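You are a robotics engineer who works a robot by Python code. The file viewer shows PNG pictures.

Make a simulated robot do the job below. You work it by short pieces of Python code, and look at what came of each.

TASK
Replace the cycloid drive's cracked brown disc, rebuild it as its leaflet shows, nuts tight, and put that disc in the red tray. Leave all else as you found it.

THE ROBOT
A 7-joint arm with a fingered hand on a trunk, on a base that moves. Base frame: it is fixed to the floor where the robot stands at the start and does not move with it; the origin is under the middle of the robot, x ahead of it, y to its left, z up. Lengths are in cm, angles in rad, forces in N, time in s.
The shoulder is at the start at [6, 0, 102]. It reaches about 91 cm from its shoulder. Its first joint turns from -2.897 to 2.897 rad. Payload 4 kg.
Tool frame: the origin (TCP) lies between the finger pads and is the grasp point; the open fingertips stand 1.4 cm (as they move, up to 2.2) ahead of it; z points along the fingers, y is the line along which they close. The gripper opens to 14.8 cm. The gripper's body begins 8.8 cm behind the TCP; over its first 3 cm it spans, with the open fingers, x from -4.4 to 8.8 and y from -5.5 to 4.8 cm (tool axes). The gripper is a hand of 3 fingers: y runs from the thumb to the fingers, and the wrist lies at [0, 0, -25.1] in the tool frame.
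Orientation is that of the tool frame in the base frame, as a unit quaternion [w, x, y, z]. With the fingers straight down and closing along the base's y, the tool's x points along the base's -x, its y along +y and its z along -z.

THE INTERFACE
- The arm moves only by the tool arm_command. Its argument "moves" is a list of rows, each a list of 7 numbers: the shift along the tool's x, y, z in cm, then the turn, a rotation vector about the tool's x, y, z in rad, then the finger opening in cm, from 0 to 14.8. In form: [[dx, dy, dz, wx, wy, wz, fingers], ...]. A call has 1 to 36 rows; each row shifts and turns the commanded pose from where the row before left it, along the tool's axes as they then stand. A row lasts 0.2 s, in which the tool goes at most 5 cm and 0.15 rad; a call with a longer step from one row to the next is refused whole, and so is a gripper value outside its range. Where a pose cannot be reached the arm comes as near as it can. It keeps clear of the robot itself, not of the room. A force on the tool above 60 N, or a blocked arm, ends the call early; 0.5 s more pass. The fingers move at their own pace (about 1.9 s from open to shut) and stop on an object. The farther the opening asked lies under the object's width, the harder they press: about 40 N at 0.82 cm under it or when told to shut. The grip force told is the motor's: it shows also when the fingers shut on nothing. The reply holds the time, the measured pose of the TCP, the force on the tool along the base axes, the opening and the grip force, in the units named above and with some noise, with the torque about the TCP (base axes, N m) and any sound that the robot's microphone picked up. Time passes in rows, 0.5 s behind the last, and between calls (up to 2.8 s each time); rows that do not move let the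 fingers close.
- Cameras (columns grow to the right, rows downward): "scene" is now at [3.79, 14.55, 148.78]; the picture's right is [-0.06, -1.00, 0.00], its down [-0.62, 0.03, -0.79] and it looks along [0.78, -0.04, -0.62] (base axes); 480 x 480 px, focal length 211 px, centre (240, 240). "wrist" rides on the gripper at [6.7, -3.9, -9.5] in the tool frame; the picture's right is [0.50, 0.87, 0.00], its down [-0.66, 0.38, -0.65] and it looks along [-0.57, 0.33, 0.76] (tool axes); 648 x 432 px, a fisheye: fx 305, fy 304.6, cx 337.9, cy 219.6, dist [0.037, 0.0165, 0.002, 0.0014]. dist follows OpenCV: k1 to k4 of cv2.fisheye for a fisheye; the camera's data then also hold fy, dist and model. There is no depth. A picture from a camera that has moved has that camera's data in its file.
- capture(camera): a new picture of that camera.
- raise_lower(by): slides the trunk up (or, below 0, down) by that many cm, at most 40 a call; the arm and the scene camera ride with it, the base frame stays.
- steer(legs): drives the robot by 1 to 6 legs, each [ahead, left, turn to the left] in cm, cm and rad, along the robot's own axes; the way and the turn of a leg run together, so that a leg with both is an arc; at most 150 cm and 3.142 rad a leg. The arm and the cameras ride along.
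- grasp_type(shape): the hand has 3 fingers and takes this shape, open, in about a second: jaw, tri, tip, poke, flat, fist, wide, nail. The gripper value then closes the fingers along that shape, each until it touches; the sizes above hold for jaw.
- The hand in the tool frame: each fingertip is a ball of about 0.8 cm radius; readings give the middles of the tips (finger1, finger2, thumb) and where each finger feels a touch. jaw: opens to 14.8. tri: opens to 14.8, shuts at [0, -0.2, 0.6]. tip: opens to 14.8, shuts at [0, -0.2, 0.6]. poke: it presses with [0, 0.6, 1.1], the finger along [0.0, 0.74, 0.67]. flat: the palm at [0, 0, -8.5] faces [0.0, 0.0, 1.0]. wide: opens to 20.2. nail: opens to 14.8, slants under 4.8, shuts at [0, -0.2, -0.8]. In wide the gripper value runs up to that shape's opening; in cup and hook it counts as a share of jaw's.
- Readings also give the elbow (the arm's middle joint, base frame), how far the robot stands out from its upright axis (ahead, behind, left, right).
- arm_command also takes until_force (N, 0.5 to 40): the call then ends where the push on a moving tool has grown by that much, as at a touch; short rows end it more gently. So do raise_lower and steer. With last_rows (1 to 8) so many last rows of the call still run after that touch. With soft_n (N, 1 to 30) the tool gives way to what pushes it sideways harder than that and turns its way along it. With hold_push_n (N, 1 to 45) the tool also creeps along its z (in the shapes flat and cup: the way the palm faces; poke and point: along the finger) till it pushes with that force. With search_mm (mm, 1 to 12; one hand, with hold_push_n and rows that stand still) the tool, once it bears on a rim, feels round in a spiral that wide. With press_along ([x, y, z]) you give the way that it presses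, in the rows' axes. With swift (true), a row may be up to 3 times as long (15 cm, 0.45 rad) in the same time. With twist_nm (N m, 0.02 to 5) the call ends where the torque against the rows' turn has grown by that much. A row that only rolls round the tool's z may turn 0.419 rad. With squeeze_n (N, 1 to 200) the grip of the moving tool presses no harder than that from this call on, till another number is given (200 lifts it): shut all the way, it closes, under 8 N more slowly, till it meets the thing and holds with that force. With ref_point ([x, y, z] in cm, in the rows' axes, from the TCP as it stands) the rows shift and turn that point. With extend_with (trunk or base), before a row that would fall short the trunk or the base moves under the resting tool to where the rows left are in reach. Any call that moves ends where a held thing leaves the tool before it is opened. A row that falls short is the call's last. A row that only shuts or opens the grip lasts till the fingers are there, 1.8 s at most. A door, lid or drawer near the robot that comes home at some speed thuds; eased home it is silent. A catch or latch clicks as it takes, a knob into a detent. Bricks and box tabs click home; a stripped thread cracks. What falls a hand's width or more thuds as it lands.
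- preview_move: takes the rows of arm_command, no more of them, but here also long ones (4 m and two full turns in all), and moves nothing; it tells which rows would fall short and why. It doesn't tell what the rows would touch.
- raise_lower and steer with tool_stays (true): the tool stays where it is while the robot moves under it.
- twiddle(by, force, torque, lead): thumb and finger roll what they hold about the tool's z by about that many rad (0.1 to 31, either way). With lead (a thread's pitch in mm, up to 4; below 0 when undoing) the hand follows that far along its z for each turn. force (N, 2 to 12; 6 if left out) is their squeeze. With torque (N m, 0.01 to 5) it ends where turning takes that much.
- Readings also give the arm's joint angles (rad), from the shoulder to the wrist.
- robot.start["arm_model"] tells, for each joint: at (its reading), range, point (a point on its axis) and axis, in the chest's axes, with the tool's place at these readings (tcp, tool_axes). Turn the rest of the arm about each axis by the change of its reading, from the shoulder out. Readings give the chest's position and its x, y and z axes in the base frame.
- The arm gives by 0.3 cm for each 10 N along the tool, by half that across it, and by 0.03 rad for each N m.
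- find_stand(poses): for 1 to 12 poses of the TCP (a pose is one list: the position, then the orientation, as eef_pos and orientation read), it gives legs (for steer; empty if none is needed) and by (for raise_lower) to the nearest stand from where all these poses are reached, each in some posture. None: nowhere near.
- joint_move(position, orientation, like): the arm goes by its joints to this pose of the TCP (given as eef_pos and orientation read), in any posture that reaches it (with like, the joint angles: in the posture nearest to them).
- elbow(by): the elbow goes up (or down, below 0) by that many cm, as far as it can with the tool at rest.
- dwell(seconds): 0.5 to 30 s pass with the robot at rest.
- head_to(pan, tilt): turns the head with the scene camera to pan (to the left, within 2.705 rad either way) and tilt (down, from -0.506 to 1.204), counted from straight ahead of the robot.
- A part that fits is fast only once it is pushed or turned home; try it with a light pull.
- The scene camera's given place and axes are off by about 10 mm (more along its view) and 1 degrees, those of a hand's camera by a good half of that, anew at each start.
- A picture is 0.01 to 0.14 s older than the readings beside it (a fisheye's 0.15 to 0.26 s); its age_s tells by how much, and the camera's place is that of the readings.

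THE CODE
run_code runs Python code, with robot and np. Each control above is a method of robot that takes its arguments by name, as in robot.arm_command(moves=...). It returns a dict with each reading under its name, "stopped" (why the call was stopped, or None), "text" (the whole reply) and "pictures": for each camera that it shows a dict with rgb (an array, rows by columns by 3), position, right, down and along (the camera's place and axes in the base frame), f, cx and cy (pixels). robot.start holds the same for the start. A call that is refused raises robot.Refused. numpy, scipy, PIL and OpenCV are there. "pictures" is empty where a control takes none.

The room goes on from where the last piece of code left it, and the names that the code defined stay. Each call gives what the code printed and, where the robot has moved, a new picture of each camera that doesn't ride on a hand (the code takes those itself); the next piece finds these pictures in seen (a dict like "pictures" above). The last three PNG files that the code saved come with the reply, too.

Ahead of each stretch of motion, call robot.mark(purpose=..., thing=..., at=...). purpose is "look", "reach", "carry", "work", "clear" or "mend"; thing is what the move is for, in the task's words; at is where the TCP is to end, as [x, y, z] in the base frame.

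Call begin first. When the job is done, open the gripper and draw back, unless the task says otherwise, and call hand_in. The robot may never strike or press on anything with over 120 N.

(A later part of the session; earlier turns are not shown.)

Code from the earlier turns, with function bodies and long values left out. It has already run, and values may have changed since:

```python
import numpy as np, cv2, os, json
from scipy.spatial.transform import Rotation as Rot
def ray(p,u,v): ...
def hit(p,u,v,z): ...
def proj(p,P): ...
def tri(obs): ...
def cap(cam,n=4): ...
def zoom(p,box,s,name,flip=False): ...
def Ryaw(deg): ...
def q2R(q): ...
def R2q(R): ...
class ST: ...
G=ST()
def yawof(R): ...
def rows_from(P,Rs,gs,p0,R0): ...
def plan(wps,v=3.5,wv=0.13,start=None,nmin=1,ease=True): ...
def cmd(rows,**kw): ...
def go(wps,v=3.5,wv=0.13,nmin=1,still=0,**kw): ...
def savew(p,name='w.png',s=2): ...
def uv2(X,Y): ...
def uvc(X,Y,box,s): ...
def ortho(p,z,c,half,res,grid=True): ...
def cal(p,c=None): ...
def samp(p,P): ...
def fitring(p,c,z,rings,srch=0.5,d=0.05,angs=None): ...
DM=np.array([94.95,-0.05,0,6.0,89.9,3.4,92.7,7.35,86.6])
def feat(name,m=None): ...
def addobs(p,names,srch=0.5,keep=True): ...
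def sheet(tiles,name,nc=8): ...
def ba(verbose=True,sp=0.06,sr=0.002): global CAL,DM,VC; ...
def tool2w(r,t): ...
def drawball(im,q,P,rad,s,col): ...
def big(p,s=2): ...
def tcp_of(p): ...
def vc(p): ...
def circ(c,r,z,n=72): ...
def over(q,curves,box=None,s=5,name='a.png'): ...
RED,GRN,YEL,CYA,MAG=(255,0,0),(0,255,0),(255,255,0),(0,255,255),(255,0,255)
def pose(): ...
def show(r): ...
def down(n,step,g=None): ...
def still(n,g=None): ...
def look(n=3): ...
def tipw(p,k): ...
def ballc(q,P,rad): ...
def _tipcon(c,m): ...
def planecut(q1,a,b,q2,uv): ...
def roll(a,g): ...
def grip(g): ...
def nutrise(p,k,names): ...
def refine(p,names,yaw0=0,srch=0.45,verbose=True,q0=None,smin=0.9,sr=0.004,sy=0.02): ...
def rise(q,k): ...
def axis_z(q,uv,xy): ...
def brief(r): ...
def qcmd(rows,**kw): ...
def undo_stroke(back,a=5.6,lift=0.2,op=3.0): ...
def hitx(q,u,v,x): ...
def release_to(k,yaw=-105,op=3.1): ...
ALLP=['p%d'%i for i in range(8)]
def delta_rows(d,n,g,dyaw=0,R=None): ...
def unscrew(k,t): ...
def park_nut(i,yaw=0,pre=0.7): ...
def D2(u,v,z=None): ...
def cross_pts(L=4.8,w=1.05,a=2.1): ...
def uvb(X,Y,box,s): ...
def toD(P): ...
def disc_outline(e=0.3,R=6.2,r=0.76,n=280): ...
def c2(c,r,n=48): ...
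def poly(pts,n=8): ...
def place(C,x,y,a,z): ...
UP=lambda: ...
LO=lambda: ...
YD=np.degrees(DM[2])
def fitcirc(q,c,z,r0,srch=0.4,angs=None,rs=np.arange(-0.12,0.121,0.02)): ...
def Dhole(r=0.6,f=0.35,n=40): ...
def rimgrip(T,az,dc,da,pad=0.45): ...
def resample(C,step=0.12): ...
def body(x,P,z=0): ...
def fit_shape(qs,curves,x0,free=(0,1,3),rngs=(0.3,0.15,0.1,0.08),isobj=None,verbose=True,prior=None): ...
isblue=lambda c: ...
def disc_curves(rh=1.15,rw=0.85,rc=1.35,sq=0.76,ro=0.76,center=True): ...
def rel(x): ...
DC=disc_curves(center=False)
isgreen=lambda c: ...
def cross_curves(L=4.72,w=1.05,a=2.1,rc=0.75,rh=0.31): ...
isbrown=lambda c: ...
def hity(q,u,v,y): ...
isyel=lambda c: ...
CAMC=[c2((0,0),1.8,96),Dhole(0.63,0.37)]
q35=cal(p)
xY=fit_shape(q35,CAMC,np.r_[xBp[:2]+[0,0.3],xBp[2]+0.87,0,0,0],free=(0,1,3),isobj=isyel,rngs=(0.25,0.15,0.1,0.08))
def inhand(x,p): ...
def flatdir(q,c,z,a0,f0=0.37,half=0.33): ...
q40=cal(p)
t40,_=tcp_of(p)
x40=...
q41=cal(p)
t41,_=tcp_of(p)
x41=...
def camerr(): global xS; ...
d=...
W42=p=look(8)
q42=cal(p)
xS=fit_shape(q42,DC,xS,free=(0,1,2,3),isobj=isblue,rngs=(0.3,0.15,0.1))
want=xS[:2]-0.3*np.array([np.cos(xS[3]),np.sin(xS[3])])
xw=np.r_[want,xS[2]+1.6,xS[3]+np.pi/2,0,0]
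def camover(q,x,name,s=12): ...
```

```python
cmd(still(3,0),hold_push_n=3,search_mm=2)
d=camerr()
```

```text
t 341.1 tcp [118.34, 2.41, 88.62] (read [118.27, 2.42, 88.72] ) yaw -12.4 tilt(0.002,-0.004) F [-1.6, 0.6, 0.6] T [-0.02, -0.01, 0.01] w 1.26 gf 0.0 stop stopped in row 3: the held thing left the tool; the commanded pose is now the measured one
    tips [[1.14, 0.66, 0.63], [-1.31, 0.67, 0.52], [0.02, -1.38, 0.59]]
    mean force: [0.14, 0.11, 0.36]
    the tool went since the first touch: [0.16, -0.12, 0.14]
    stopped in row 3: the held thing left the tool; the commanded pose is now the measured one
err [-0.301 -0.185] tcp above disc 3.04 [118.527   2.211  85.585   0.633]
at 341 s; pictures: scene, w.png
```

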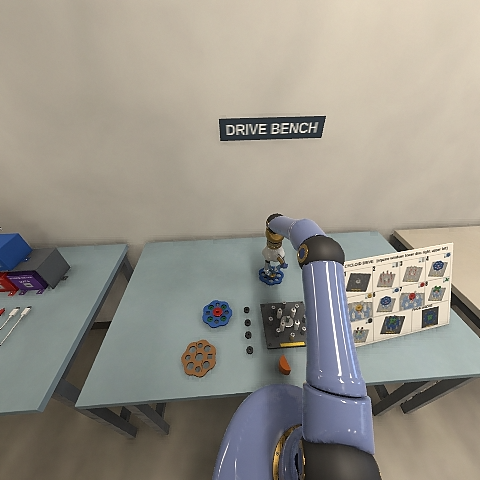

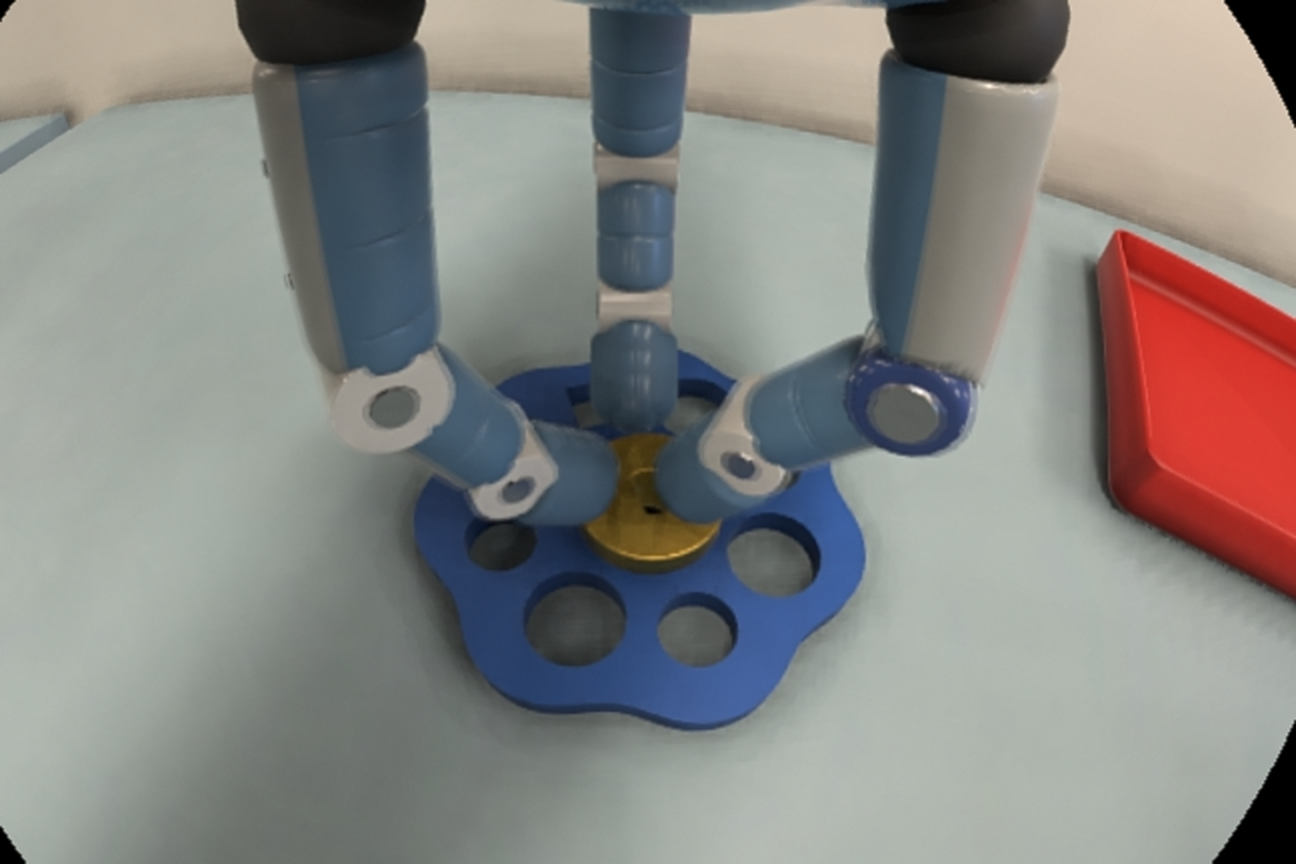

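```python
def R2(a): return np.array([[np.cos(a),-np.sin(a)],[np.sin(a),np.cos(a)]])
def disc_grip(x,off=(0.54,-0.99),yaw=-157.5,ref=-np.pi/2):
    return x[:2]+R2(x[3]-ref)@np.array(off), yaw+np.degrees(x[3]-ref)
g,yw=disc_grip(xS);print(g,yw)
robot.mark(purpose="reach",thing="new blue disc with the yellow cam in it",at=[g[0],g[1],86.4])
tc,Rc=pose();G.grip=1.3
rows=delta_rows([0,0,0.6],1,1.3)+plan([([g[0],g[1],90.2],yw,13.8)],v=0.6,wv=0.06,start=(tc+[0,0,0.6],Rc),nmin=8)+still(4,13.8)
qcmd(rows)
W43=p=look(6);savew(p);q43=cal(p);t43,_=tcp_of(p)
xS=fit_shape(q43,DC,xS,free=(0,1,2,3),isobj=isblue,rngs=(0.4,0.25,0.15,0.1))
want=xS[:2]-0.3*np.array([np.cos(xS[3]),np.sin(xS[3])]);print('want',want)
xY=fit_shape(q43,CAMC,np.r_[want,xS[2]+0.87,xS[3]+np.pi/2,0,0],free=(0,1,2,3),isobj=isyel,rngs=(0.25,0.15,0.1,0.08))
print(flatdir(q43,xY,xY[2],xY[3]))
camover(q43,np.r_[want,xS[2]+0.87,xS[3]+np.pi/2,0,0],'a.png');
```

```text
[119.00601991   3.23219626] -31.245731620875063
t 344.5 tcp [118.87, 3.25, 90.39] yaw -31.3 F [-0.03, -0.2, -0.3] T [0.02, 0.01, 0.03] w 13.55 gf 0.1 j7 -0.911  []
fit [118.37   2.1   85.68] yaw 36.19 tilt [0. 0.] n 694 of 720 med px 0.24
want [118.13166071   1.91827209]
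fit [118.08   1.87  86.6 ] yaw 137.65 tilt [0. 0.] n 124 of 126 med px 0.14
(np.float64(130.02171527187974), np.float64(0.334), 0.005)
at 344 s; pictures: scene, w.png, a.png
```

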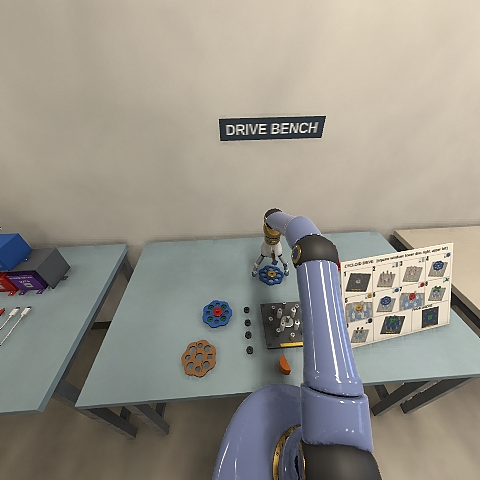

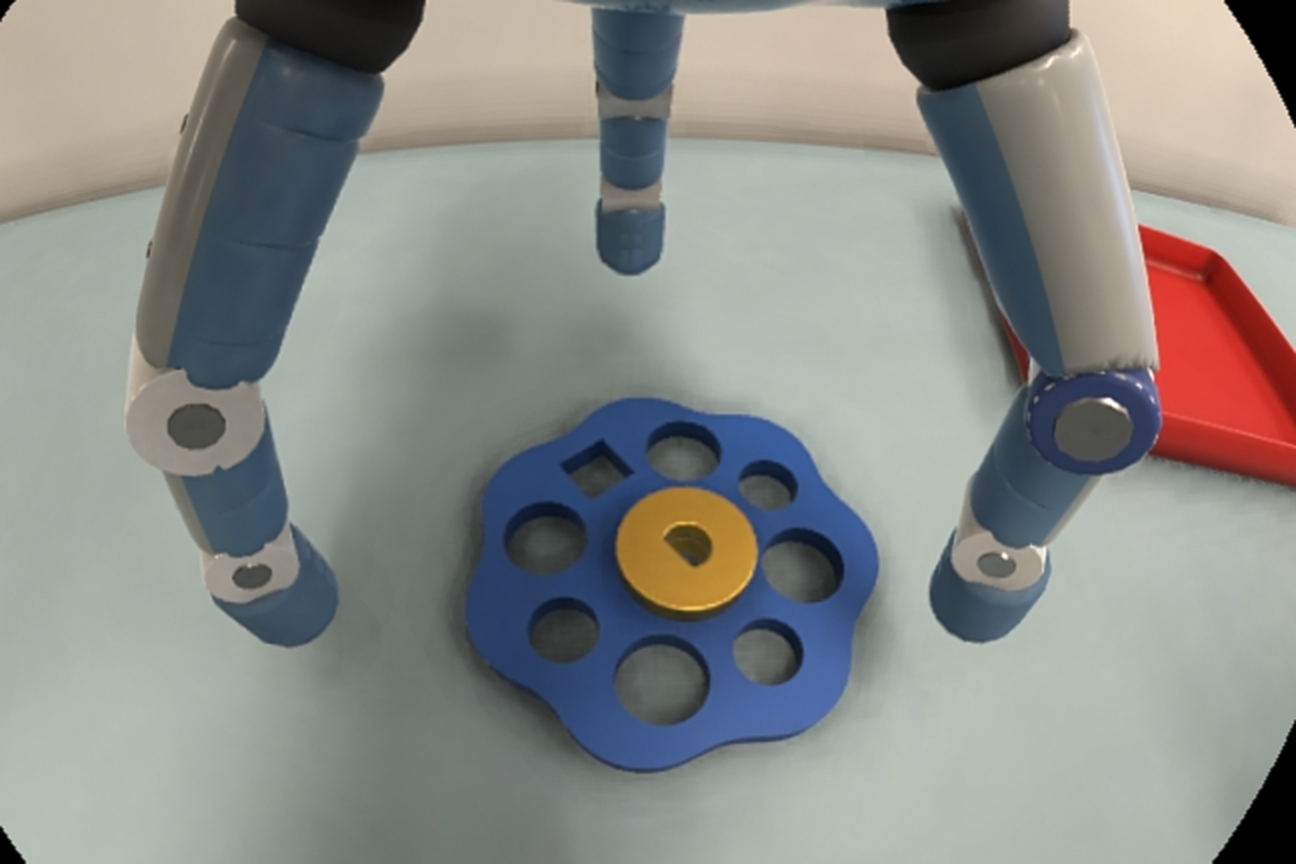

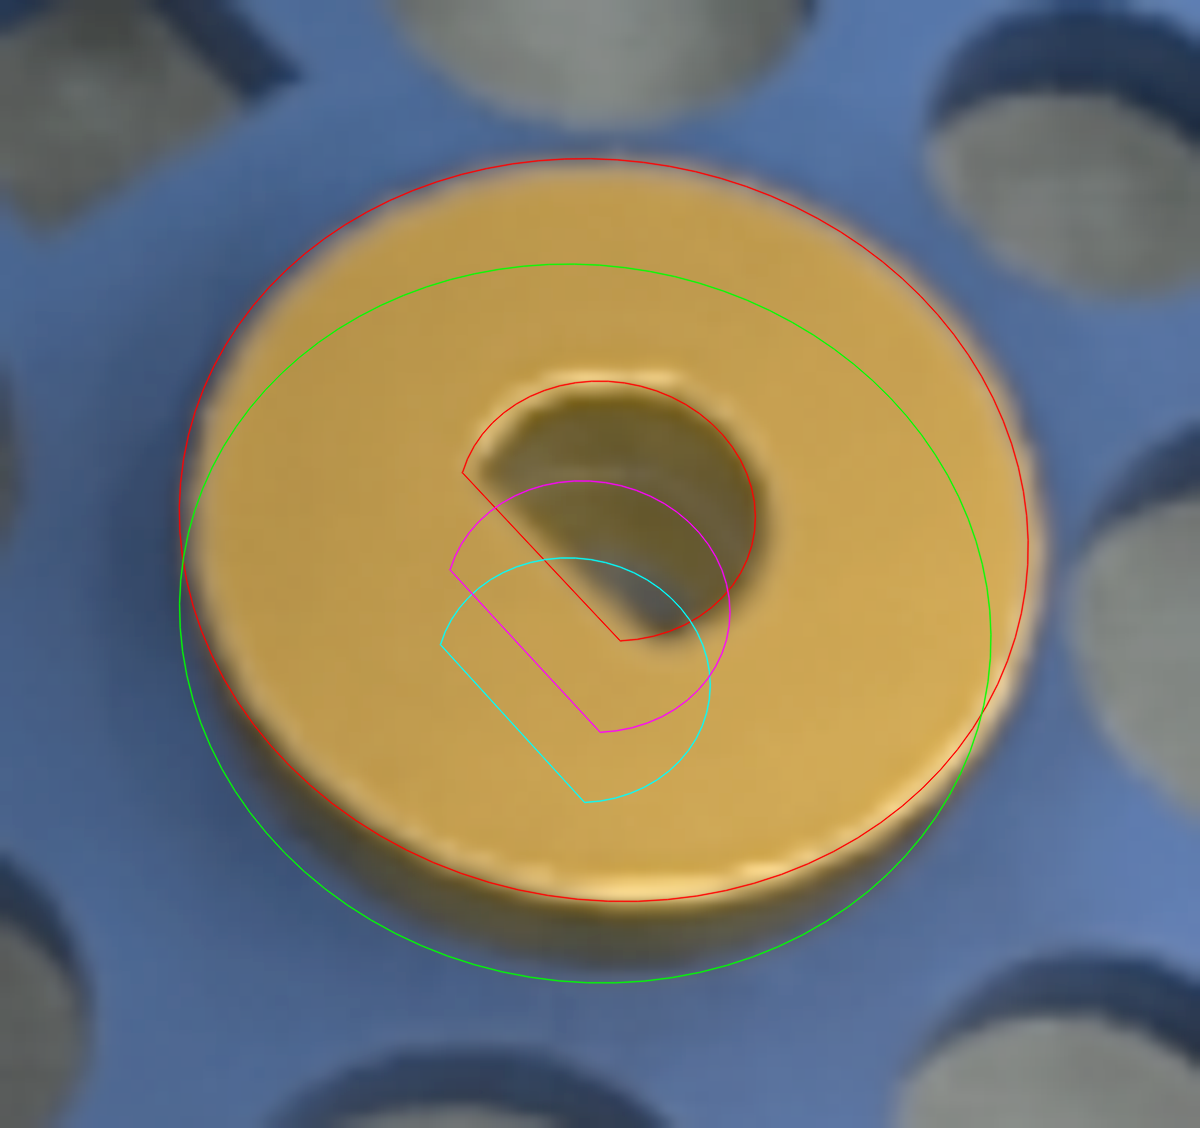

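```python
g,yw=disc_grip(xS);d=np.r_[g,xS[2]-0.7+1.85]-t43;print(d,yw)
rows=delta_rows([d[0],d[1],-0.8],1,13.8)+delta_rows([0,0,d[2]+0.8],5,13.8)+down(9,0.09,13.8)
cmd(rows,until_force=2.5)
cmd(still(1,13.8)+grip(0)+still(3,0),hold_push_n=6,squeeze_n=12)
W44=p=look();savew(p);q44=cal(p)
x44=fit_shape(q44,DC,xS,free=(0,1,2,3),isobj=isblue,rngs=(0.8,0.5,0.25,0.15,0.1));inhand(x44,W44)
```

```text
[-0.01685005 -0.13453024 -3.55617631] -31.305636124342826
t 347.9 tcp [118.87, 3.01, 86.3] (read [119.0, 3.08, 86.26] ) yaw -31.5 tilt(-0.001,-0.000) F [0.8, 0.0, 1.5] T [-0.02, -0.04, 0.03] w 13.75 gf 0.0 stop stopped in row 13: the force on the tool changed by as much as was asked; the commanded pose now lies on the row's line, as far along as the tool got
    tips [[6.74, 3.81, 0.63], [-6.68, 3.9, 0.6], [0.0, -7.75, 0.59]]
    touch: [[6.71, 3.87, 1.29], [-6.65, 3.88, 1.23], [-0.02, -7.76, 1.23]]
    stopped in row 13: the force on the tool changed by as much as was asked; the commanded pose now lies on the row's line, as far along as the tool got
t 349.6 tcp [118.93, 3.18, 86.39] (read [119.01, 3.11, 86.4] ) yaw -31.3 tilt(0.003,0.003) F [0.5, 1.4, 7.1] T [0.13, -0.1, 0.04] w 11.45 gf 0.1 stop None
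    tips [[5.76, 3.21, 0.5], [-5.51, 3.24, 0.54], [-0.01, -6.94, 0.58]]
    mean force: [0.01, 0.04, 5.36]
    touch: [[6.12, 3.39, 1.43], [-5.81, 3.39, 1.38], [0.14, -7.29, 1.29]]
fit [118.5    2.34  85.68] yaw 35.62 tilt [0. 0.] n 680 of 720 med px 0.23
in hand [-0.06 -0.94  0.71] rel yaw 67.0 normal [-0.001  0.004 -1.   ]
at 350 s; pictures: scene, w.png
```

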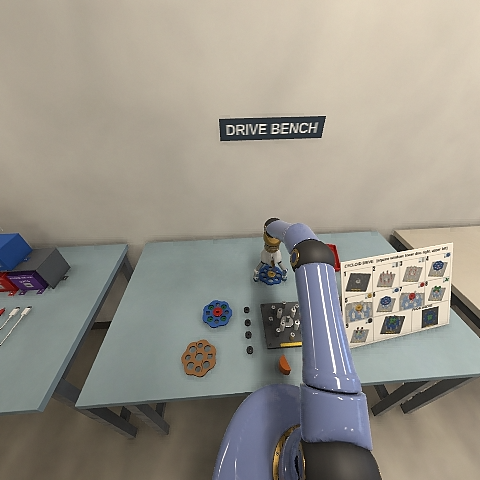

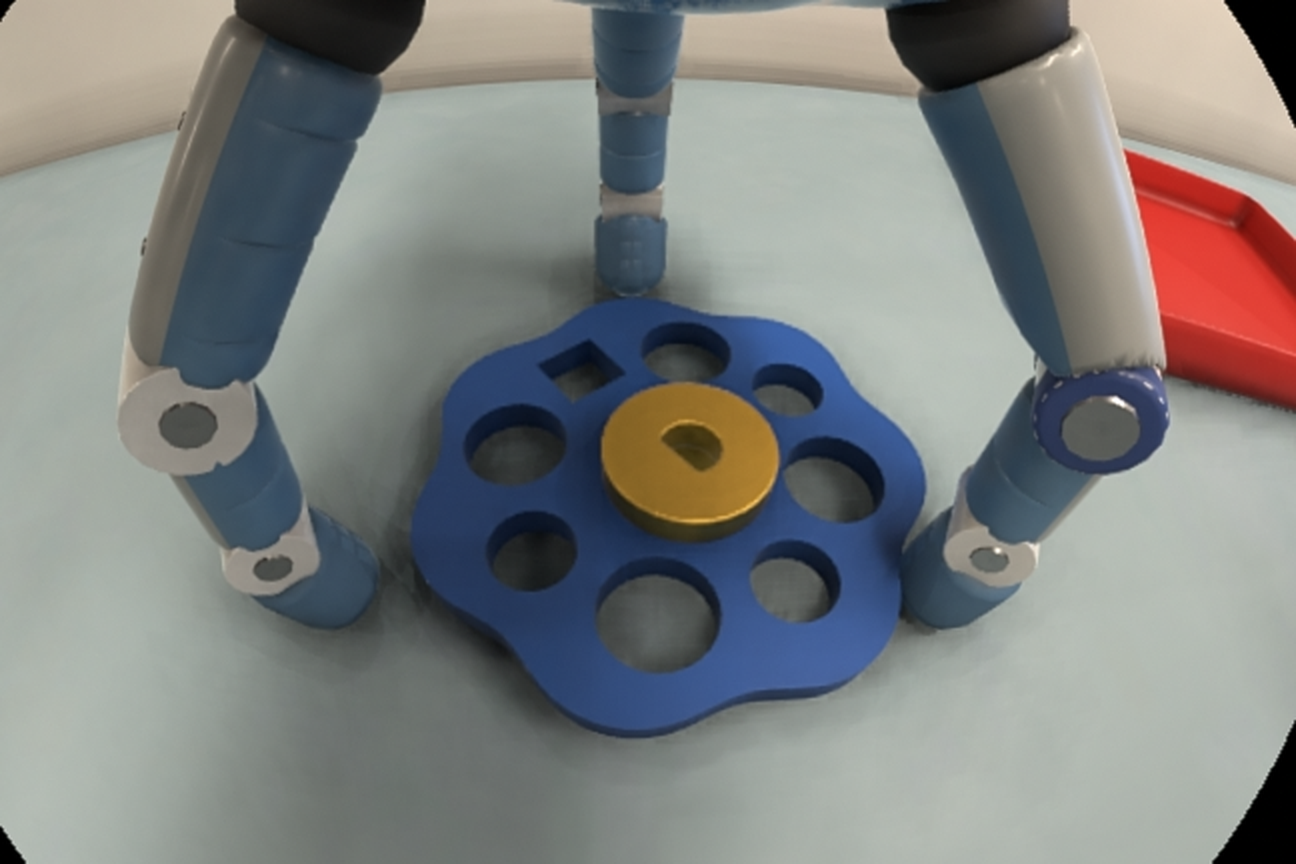

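```python
cmd(still(8,0),hold_push_n=2.5)
W45=p=look();savew(p);q45=cal(p)
x45=fit_shape(q45,DC,x44,free=(0,1,2,3),isobj=isblue,rngs=(0.6,0.4,0.25,0.15,0.1));inhand(x45,W45)
```

```text
t 351.7 tcp [118.88, 3.2, 86.81] (read [119.0, 3.1, 86.82] ) yaw -31.3 tilt(0.006,0.002) F [-0.4, -0.7, 8.3] T [0.11, -0.13, 0.03] w 8.86 gf 12.0 stop None
    tips [[4.16, 2.49, 0.58], [-4.1, 2.42, 0.6], [-0.05, -5.99, 0.6]]
    mean force: [0.31, 0.41, 5.78]
    touch: [[4.43, 2.32, 1.28], [-4.31, 2.25, 1.27], [0.21, -6.5, 1.24]]
fit [118.11   2.11  85.63] yaw 34.71 tilt [0. 0.] n 606 of 720 med px 0.27
in hand [ 0.1  -1.34  1.17] rel yaw 66.0 normal [-0.004  0.005 -1.   ]
at 352 s; pictures: scene, w.png
```

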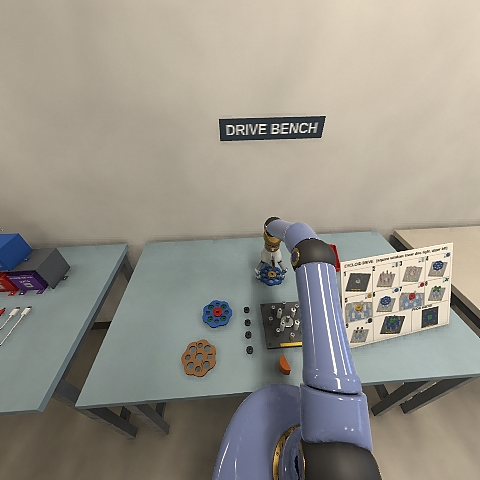

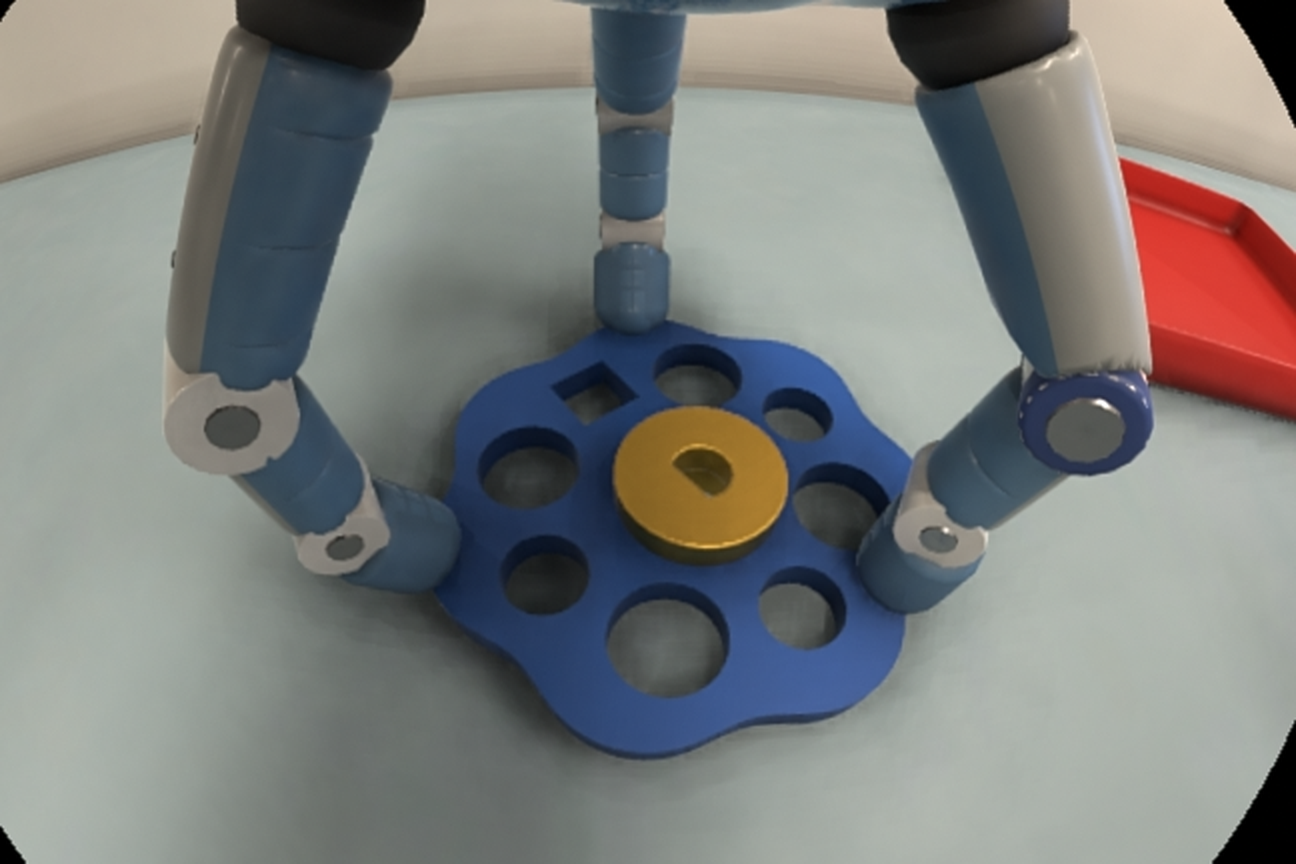

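```python
robot.mark(purpose="carry",thing="new disc with the yellow cam, into the drive",at=[95.4,-0.9,88.8])
cmd(down(3,-0.15,0)+down(3,-0.3,0)+still(3,0))
W46=p=look();savew(p);q46=cal(p);t46,_=tcp_of(p)
x46=fit_shape(q46,DC,x45+[0,0,0.9,0,0,0],free=(0,1,2,3,4,5),isobj=isblue,rngs=(0.6,0.4,0.25,0.15,0.1));inhand(x46,W46)
```

```text
t 353.6 tcp [118.8, 3.22, 87.94] (read [118.96, 3.02, 87.85] ) yaw -31.2 tilt(0.005,0.006) F [-0.3, -0.3, -1.9] T [0.03, 0.02, 0.0] w 8.82 gf 12.5 stop None
    tips [[4.16, 2.49, 0.58], [-3.94, 2.44, 0.61], [-0.05, -5.99, 0.6]]
    mean force: [0.02, -0.12, -1.43]
    touch: [[4.48, 2.33, 1.4], [-4.3, 2.03, 1.47], [0.26, -6.51, 1.28]]
fit [118.     2.15  86.73] yaw 34.86 tilt [0.003 0.001] n 593 of 720 med px 0.32
in hand [ 0.13 -1.34  1.2 ] rel yaw 66.1 normal [-0.004  0.006 -1.   ]
at 354 s; pictures: scene, w.png
```

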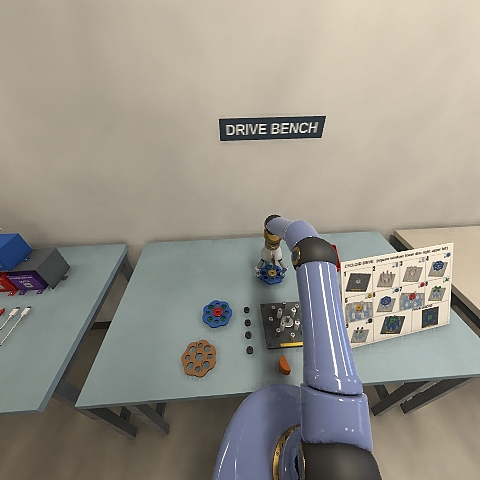

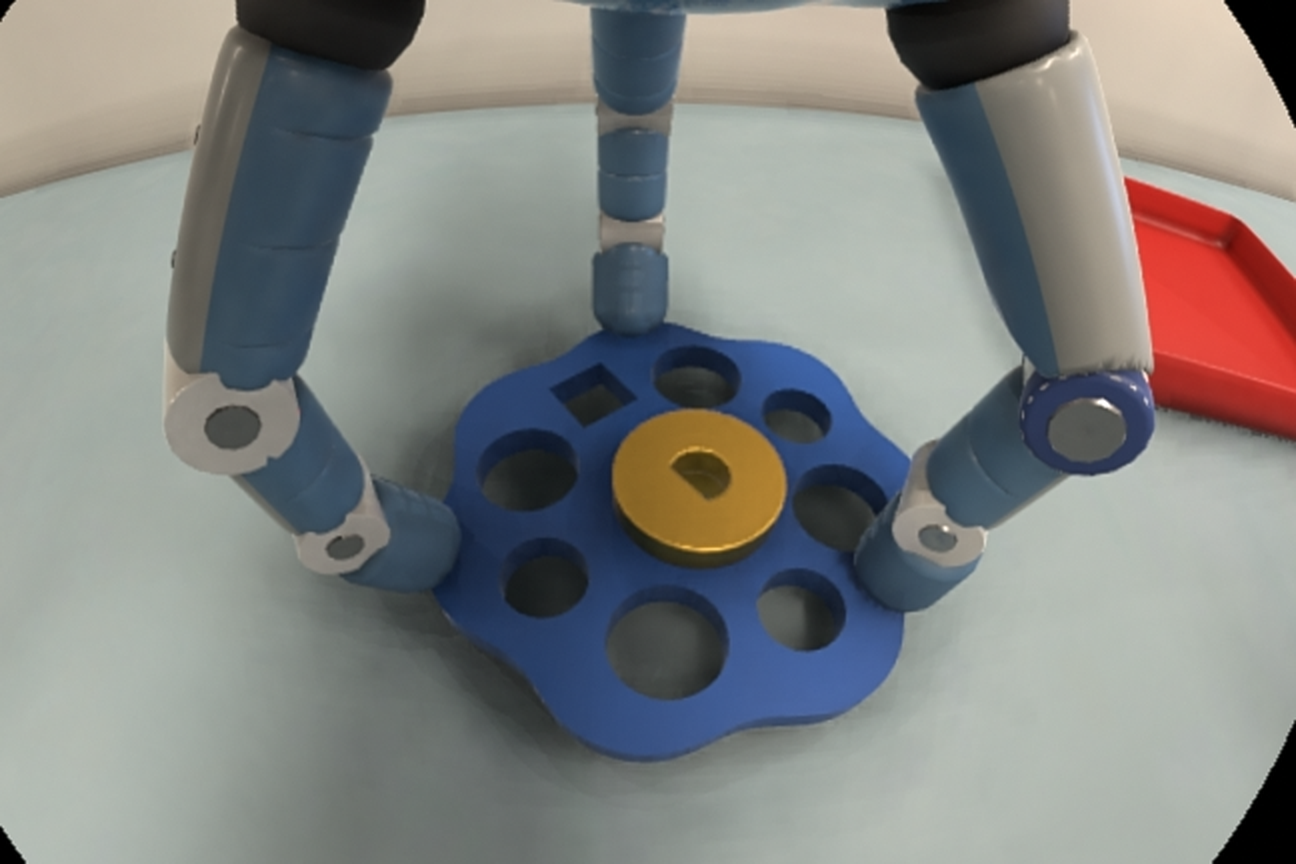

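```python
def clearance(inh,relyaw,tips,dc,da):
    yaw=da-relyaw;R=Ryaw(yaw);T=np.array(dc)-R.apply([inh[0],inh[1],0])[:2]
    rol=6.2*np.c_[np.cos(np.arange(8)*np.pi/4),np.sin(np.arange(8)*np.pi/4)];out=[]
    for tp in tips:
        v=R.apply([tp[0],tp[1],0])[:2];d=v/np.linalg.norm(v);P=T+v+np.linspace(0,2.5,30)[:,None]*d
        out.append(round(float(np.min(np.linalg.norm(P[:,None]-rol[None],axis=2))-1.7),2))
    return np.round(T,2),round(yaw,1),out
print(clearance((0.13,-1.34),66.1,G.r['fingertips'],(0,-0.3),-91))
tc,Rc=pose()
rows=plan([([tc[0]-1,tc[1],90.5],-38,0),([111,1.5,94.0],-75,0)],v=1.0,wv=0.07)+still(1,0)
cmd(rows)
W47=p=look();savew(p);q47=cal(p);t47,R47=tcp_of(p)
def from_hand(p,inh,relyaw):
    t,R=tcp_of(p);return np.r_[t+R.apply(inh),np.radians(yawof(R)+relyaw),0,0]
x47=fit_shape(q47,DC,from_hand(p,[0.13,-1.34,1.2],66.1),free=(0,1,2,3,4,5),isobj=isblue,rngs=(0.3,0.15,0.1));inhand(x47,W47)
```

```text
(array([ 0.4 , -1.58]), -157.1, [0.58, 0.59, 0.32])
t 357.0 tcp [111.12, 1.31, 93.96] (read [111.12, 1.38, 93.85] ) yaw -75.0 tilt(-0.006,-0.007) F [0.1, 0.3, -1.2] T [0.0, -0.01, 0.0] w 8.81 gf 11.8 stop None
    tips [[4.12, 2.64, 0.68], [-3.94, 2.44, 0.61], [-0.05, -5.99, 0.6]]
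    touch: [[4.63, 2.31, 1.48], [-4.45, 2.04, 1.47], [0.3, -6.55, 1.28]]
fit [109.77   1.1   92.73] yaw -8.96 tilt [-0.009  0.01 ] n 567 of 720 med px 0.33
in hand [ 0.16 -1.35  1.24] rel yaw 66.0 normal [ 0.     0.004 -1.   ]
at 357 s; pictures: scene, w.png
```

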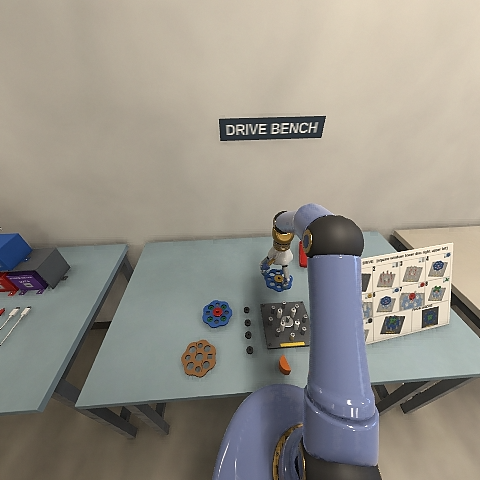

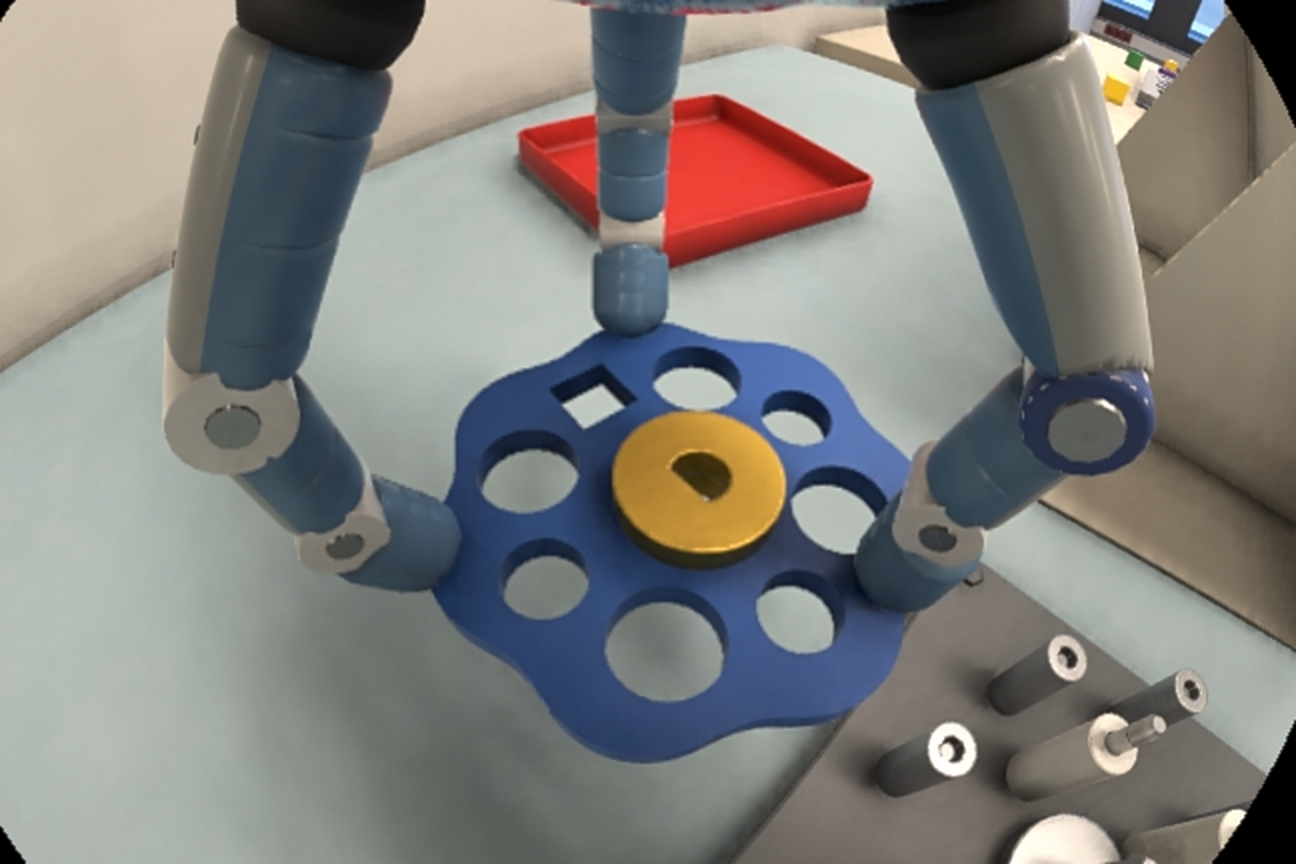

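```python
robot.mark(purpose="mend",thing="new disc back on the bench, it creeps in the grip",at=[114.3,2.3,86.8])
rows=plan([([113.6,2.0,90.0],-88,0),([114.3,2.3,87.3],-97,0)],v=1.7,wv=0.1)+down(5,0.12,0)
cmd(rows,until_force=4)
W48=p=look();savew(p);q48=cal(p)
x48=fit_shape(q48,DC,from_hand(p,[0.16,-1.35,1.24],66.0),free=(0,1,2,3,4,5),isobj=isblue,rngs=(0.3,0.15,0.1));inhand(x48,W48)
```

```text
t 361.7 tcp [114.24, 2.54, 86.9] (read [114.37, 2.36, 86.82] ) yaw -97.0 tilt(-0.000,0.004) F [0.3, -0.4, -0.3] T [-0.02, 0.0, -0.02] w 8.81 gf 12.6 stop stopped in row 11: the force on the tool changed by as much as was asked; the commanded pose now lies on the row's line, as far along as the tool got
    tips [[4.12, 2.64, 0.68], [-3.94, 2.44, 0.61], [0.06, -5.84, 0.61]]
    touch: [[4.58, 2.28, 1.49], [-4.35, 2.13, 1.38], [0.3, -6.55, 1.27]]
    stopped in row 11: the force on the tool changed by as much as was asked; the commanded pose now lies on the row's line, as far along as the tool got
fit [112.94   2.86  85.66] yaw -31.02 tilt [0.006 0.004] n 621 of 720 med px 0.23
in hand [ 0.15 -1.33  1.24] rel yaw 66.0 normal [-0.002  0.004 -1.   ]
at 362 s; pictures: scene, w.png
```

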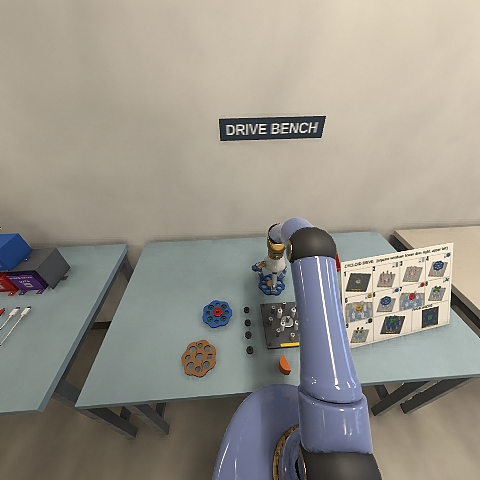

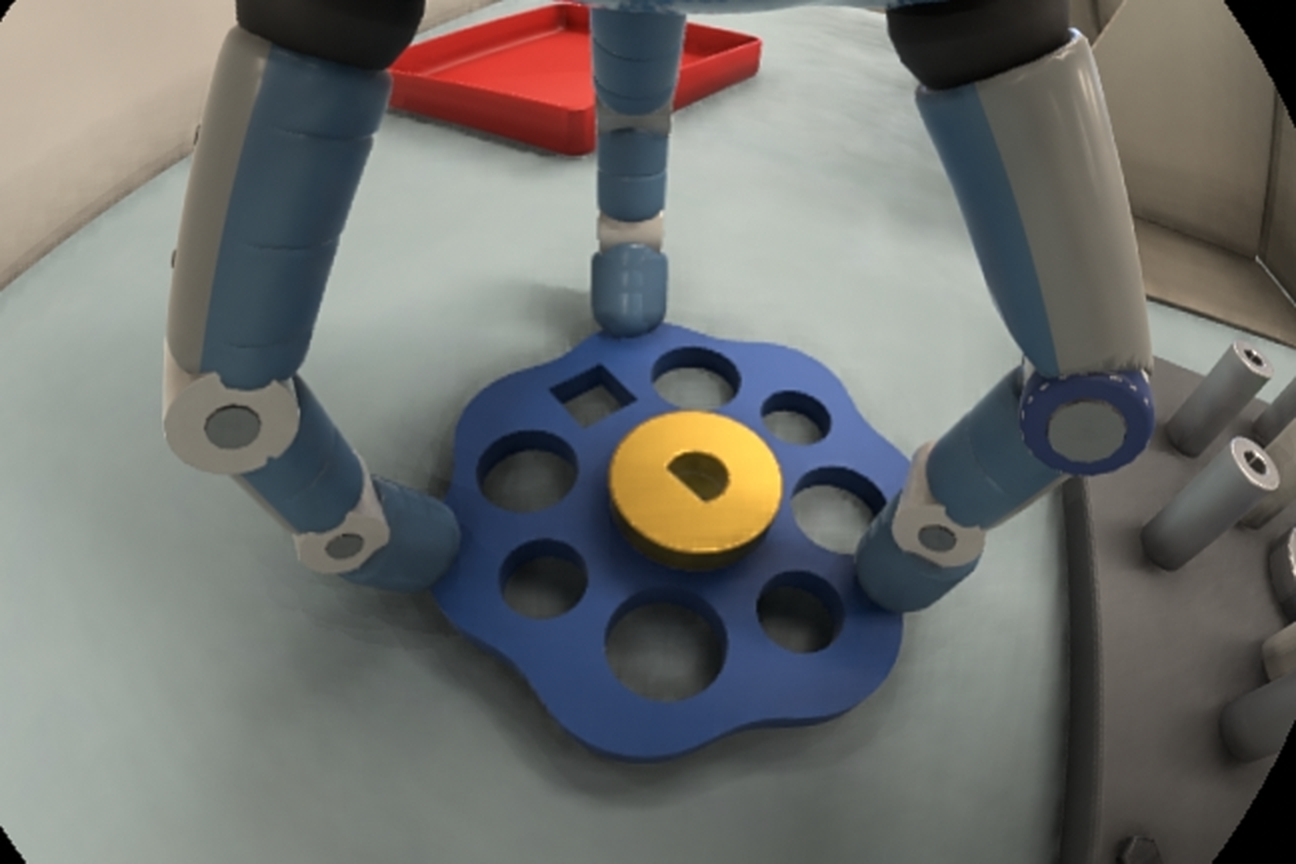

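```python
xY=fit_shape(q48,CAMC,np.r_[x48[:2]-0.3*np.array([np.cos(x48[3]),np.sin(x48[3])]),x48[2]+0.88,x48[3]+np.radians(94),0,0],free=(0,1),isobj=isyel,rngs=(0.2,0.1,0.08))
a=flatdir(q48,xY,xY[2],xY[3]);print('flat rel. window',a[0]-np.degrees(x48[3]),a)
robot.mark(purpose="carry",thing="new disc with the yellow cam, into the drive",at=[95.3,-1.2,88.8])
qcmd(down(3,-0.3,0)+still(2,0))
def hold_state():
    p=look(6);q=cal(p);t,R=tcp_of(p)
    x=fit_shape(q,DC,from_hand(p,[0.15,-1.33,1.24],66.0),free=(0,1,2,3,4,5),isobj=isblue,rngs=(0.2,0.1,0.08),verbose=False)
    Rb=Rot.from_rotvec([x[4],x[5],0])*Rot.from_euler('z',x[3]);c=R.inv().apply(x[:3]-t);n=R.inv().apply(Rb.apply([0,0,1]))
    print(G.r['clock'],np.round(c,3),'top z at the tips',[round(c[2]+n[0]*(u-c[0])+n[1]*(v-c[1]),3) for u,v in((4.5,2.3),(-4.4,2.1),(0.3,-6.5))],G.r.get('touch'));return p,x
hold_state()
G.r=robot.dwell(seconds=2.0);hold_state();
```

```text
fit [112.67   3.02  86.54] yaw 62.98 tilt [0. 0.] n 123 of 126 med px 0.52
flat rel. window 94.46634407753221 (np.float64(63.4450651491428), np.float64(0.346), 0.004)
t 362.7 tcp [114.29, 2.48, 87.79] yaw -97.0 F [-0.68, 0.22, -2.03] T [0.01, -0.04, -0.03] w 8.81 gf 11.8 j7 0.11  []
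362.7 [ 0.154 -1.336  1.243] top z at the tips [np.float64(1.25), np.float64(1.266), np.float64(1.221)] [[4.63, 2.31, 1.48], [-4.34, 2.1, 1.48], [0.4, -6.5, 1.36]]
364.7 [ 0.154 -1.336  1.243] top z at the tips [np.float64(1.252), np.float64(1.266), np.float64(1.22)] [[4.51, 2.29, 1.48], [-4.33, 2.12, 1.49], [0.29, -6.5, 1.34]]
at 365 s; pictures: scene
```

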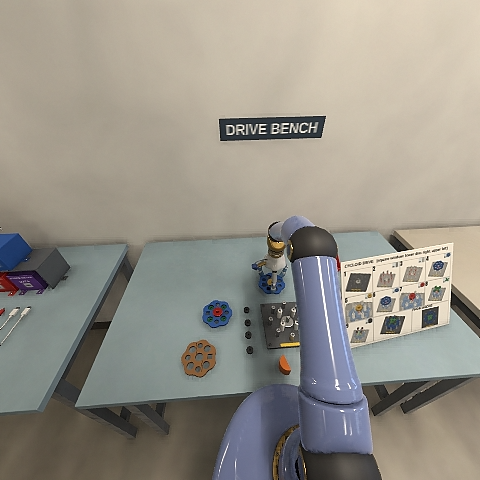

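```python
INH=np.array([0.154,-1.336,1.243]);RELY=66.0
Td,yw,cl=clearance(INH,RELY,G.r['fingertips'],(0,-0.3),-91.5);print(Td,yw,cl)
tg=D2(*Td,94.3);yw+=YD
tc,Rc=pose()
rows=plan([([tc[0]-1.2,tc[1]-0.2,91.8],-102,0),([107,1,95.0],-122,0),([tg[0]+1.2,tg[1]+0.2,95.0],yw+5,0),(tg,yw,0)],v=1.4,wv=0.08)+still(2,0)
qcmd(rows)
W49,x49=hold_state();savew(W49);q49,t49,R49=refine(W49,ALLP,smin=1.15)
def studs(z=91.85,r=0.22): return [circ(feat('n%d'%k),r,z) for k in range(4)]
x49=fit_shape(q49,DC,x49+np.r_[t49-tcp_of(W49)[0],0,0,0],free=(0,1,2,3,4,5),isobj=isblue,rngs=(0.2,0.1,0.08));print(rel(x49))
over(q49,[(c,MAG) for c in studs()]+[(circ(feat('p%d'%k),0.7,DM[4]),GRN) for k in range(8)]+[(circ(feat('n%d'%k),0.8,90.1),CYA) for k in range(4)],box=(190,130,490,432),s=4,name='a.png');
```

```text
[ 0.37 -1.59] -157.5 [0.39, 0.53, 0.48]
t 369.0 tcp [95.26, -1.3, 94.14] yaw -156.5 F [-0.29, -0.14, -1.25] T [-0.03, -0.02, -0.01] w 8.8 gf 12.9 j7 0.899  []
369.0 [ 0.163 -1.339  1.27 ] top z at the tips [np.float64(1.286), np.float64(1.283), np.float64(1.248)] [[4.5, 2.31, 1.48], [-4.25, 2.03, 1.53], [0.32, -6.52, 1.34]]
pinned on ['p0', 'p1', 'p2', 'p5'] rms 0.27 shift [-0.    0.    0.03] rot [ 0.0047 -0.0074 -0.0007] tcp [95.26 -1.3  94.18] yaw -156.5
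fit [94.89 -0.   92.91] yaw -90.50 tilt [ 0.008 -0.007] n 521 of 720 med px 0.29
([0.02, -0.35, 92.91], -91.26)
at 369 s; pictures: scene, w.png, a.png
```

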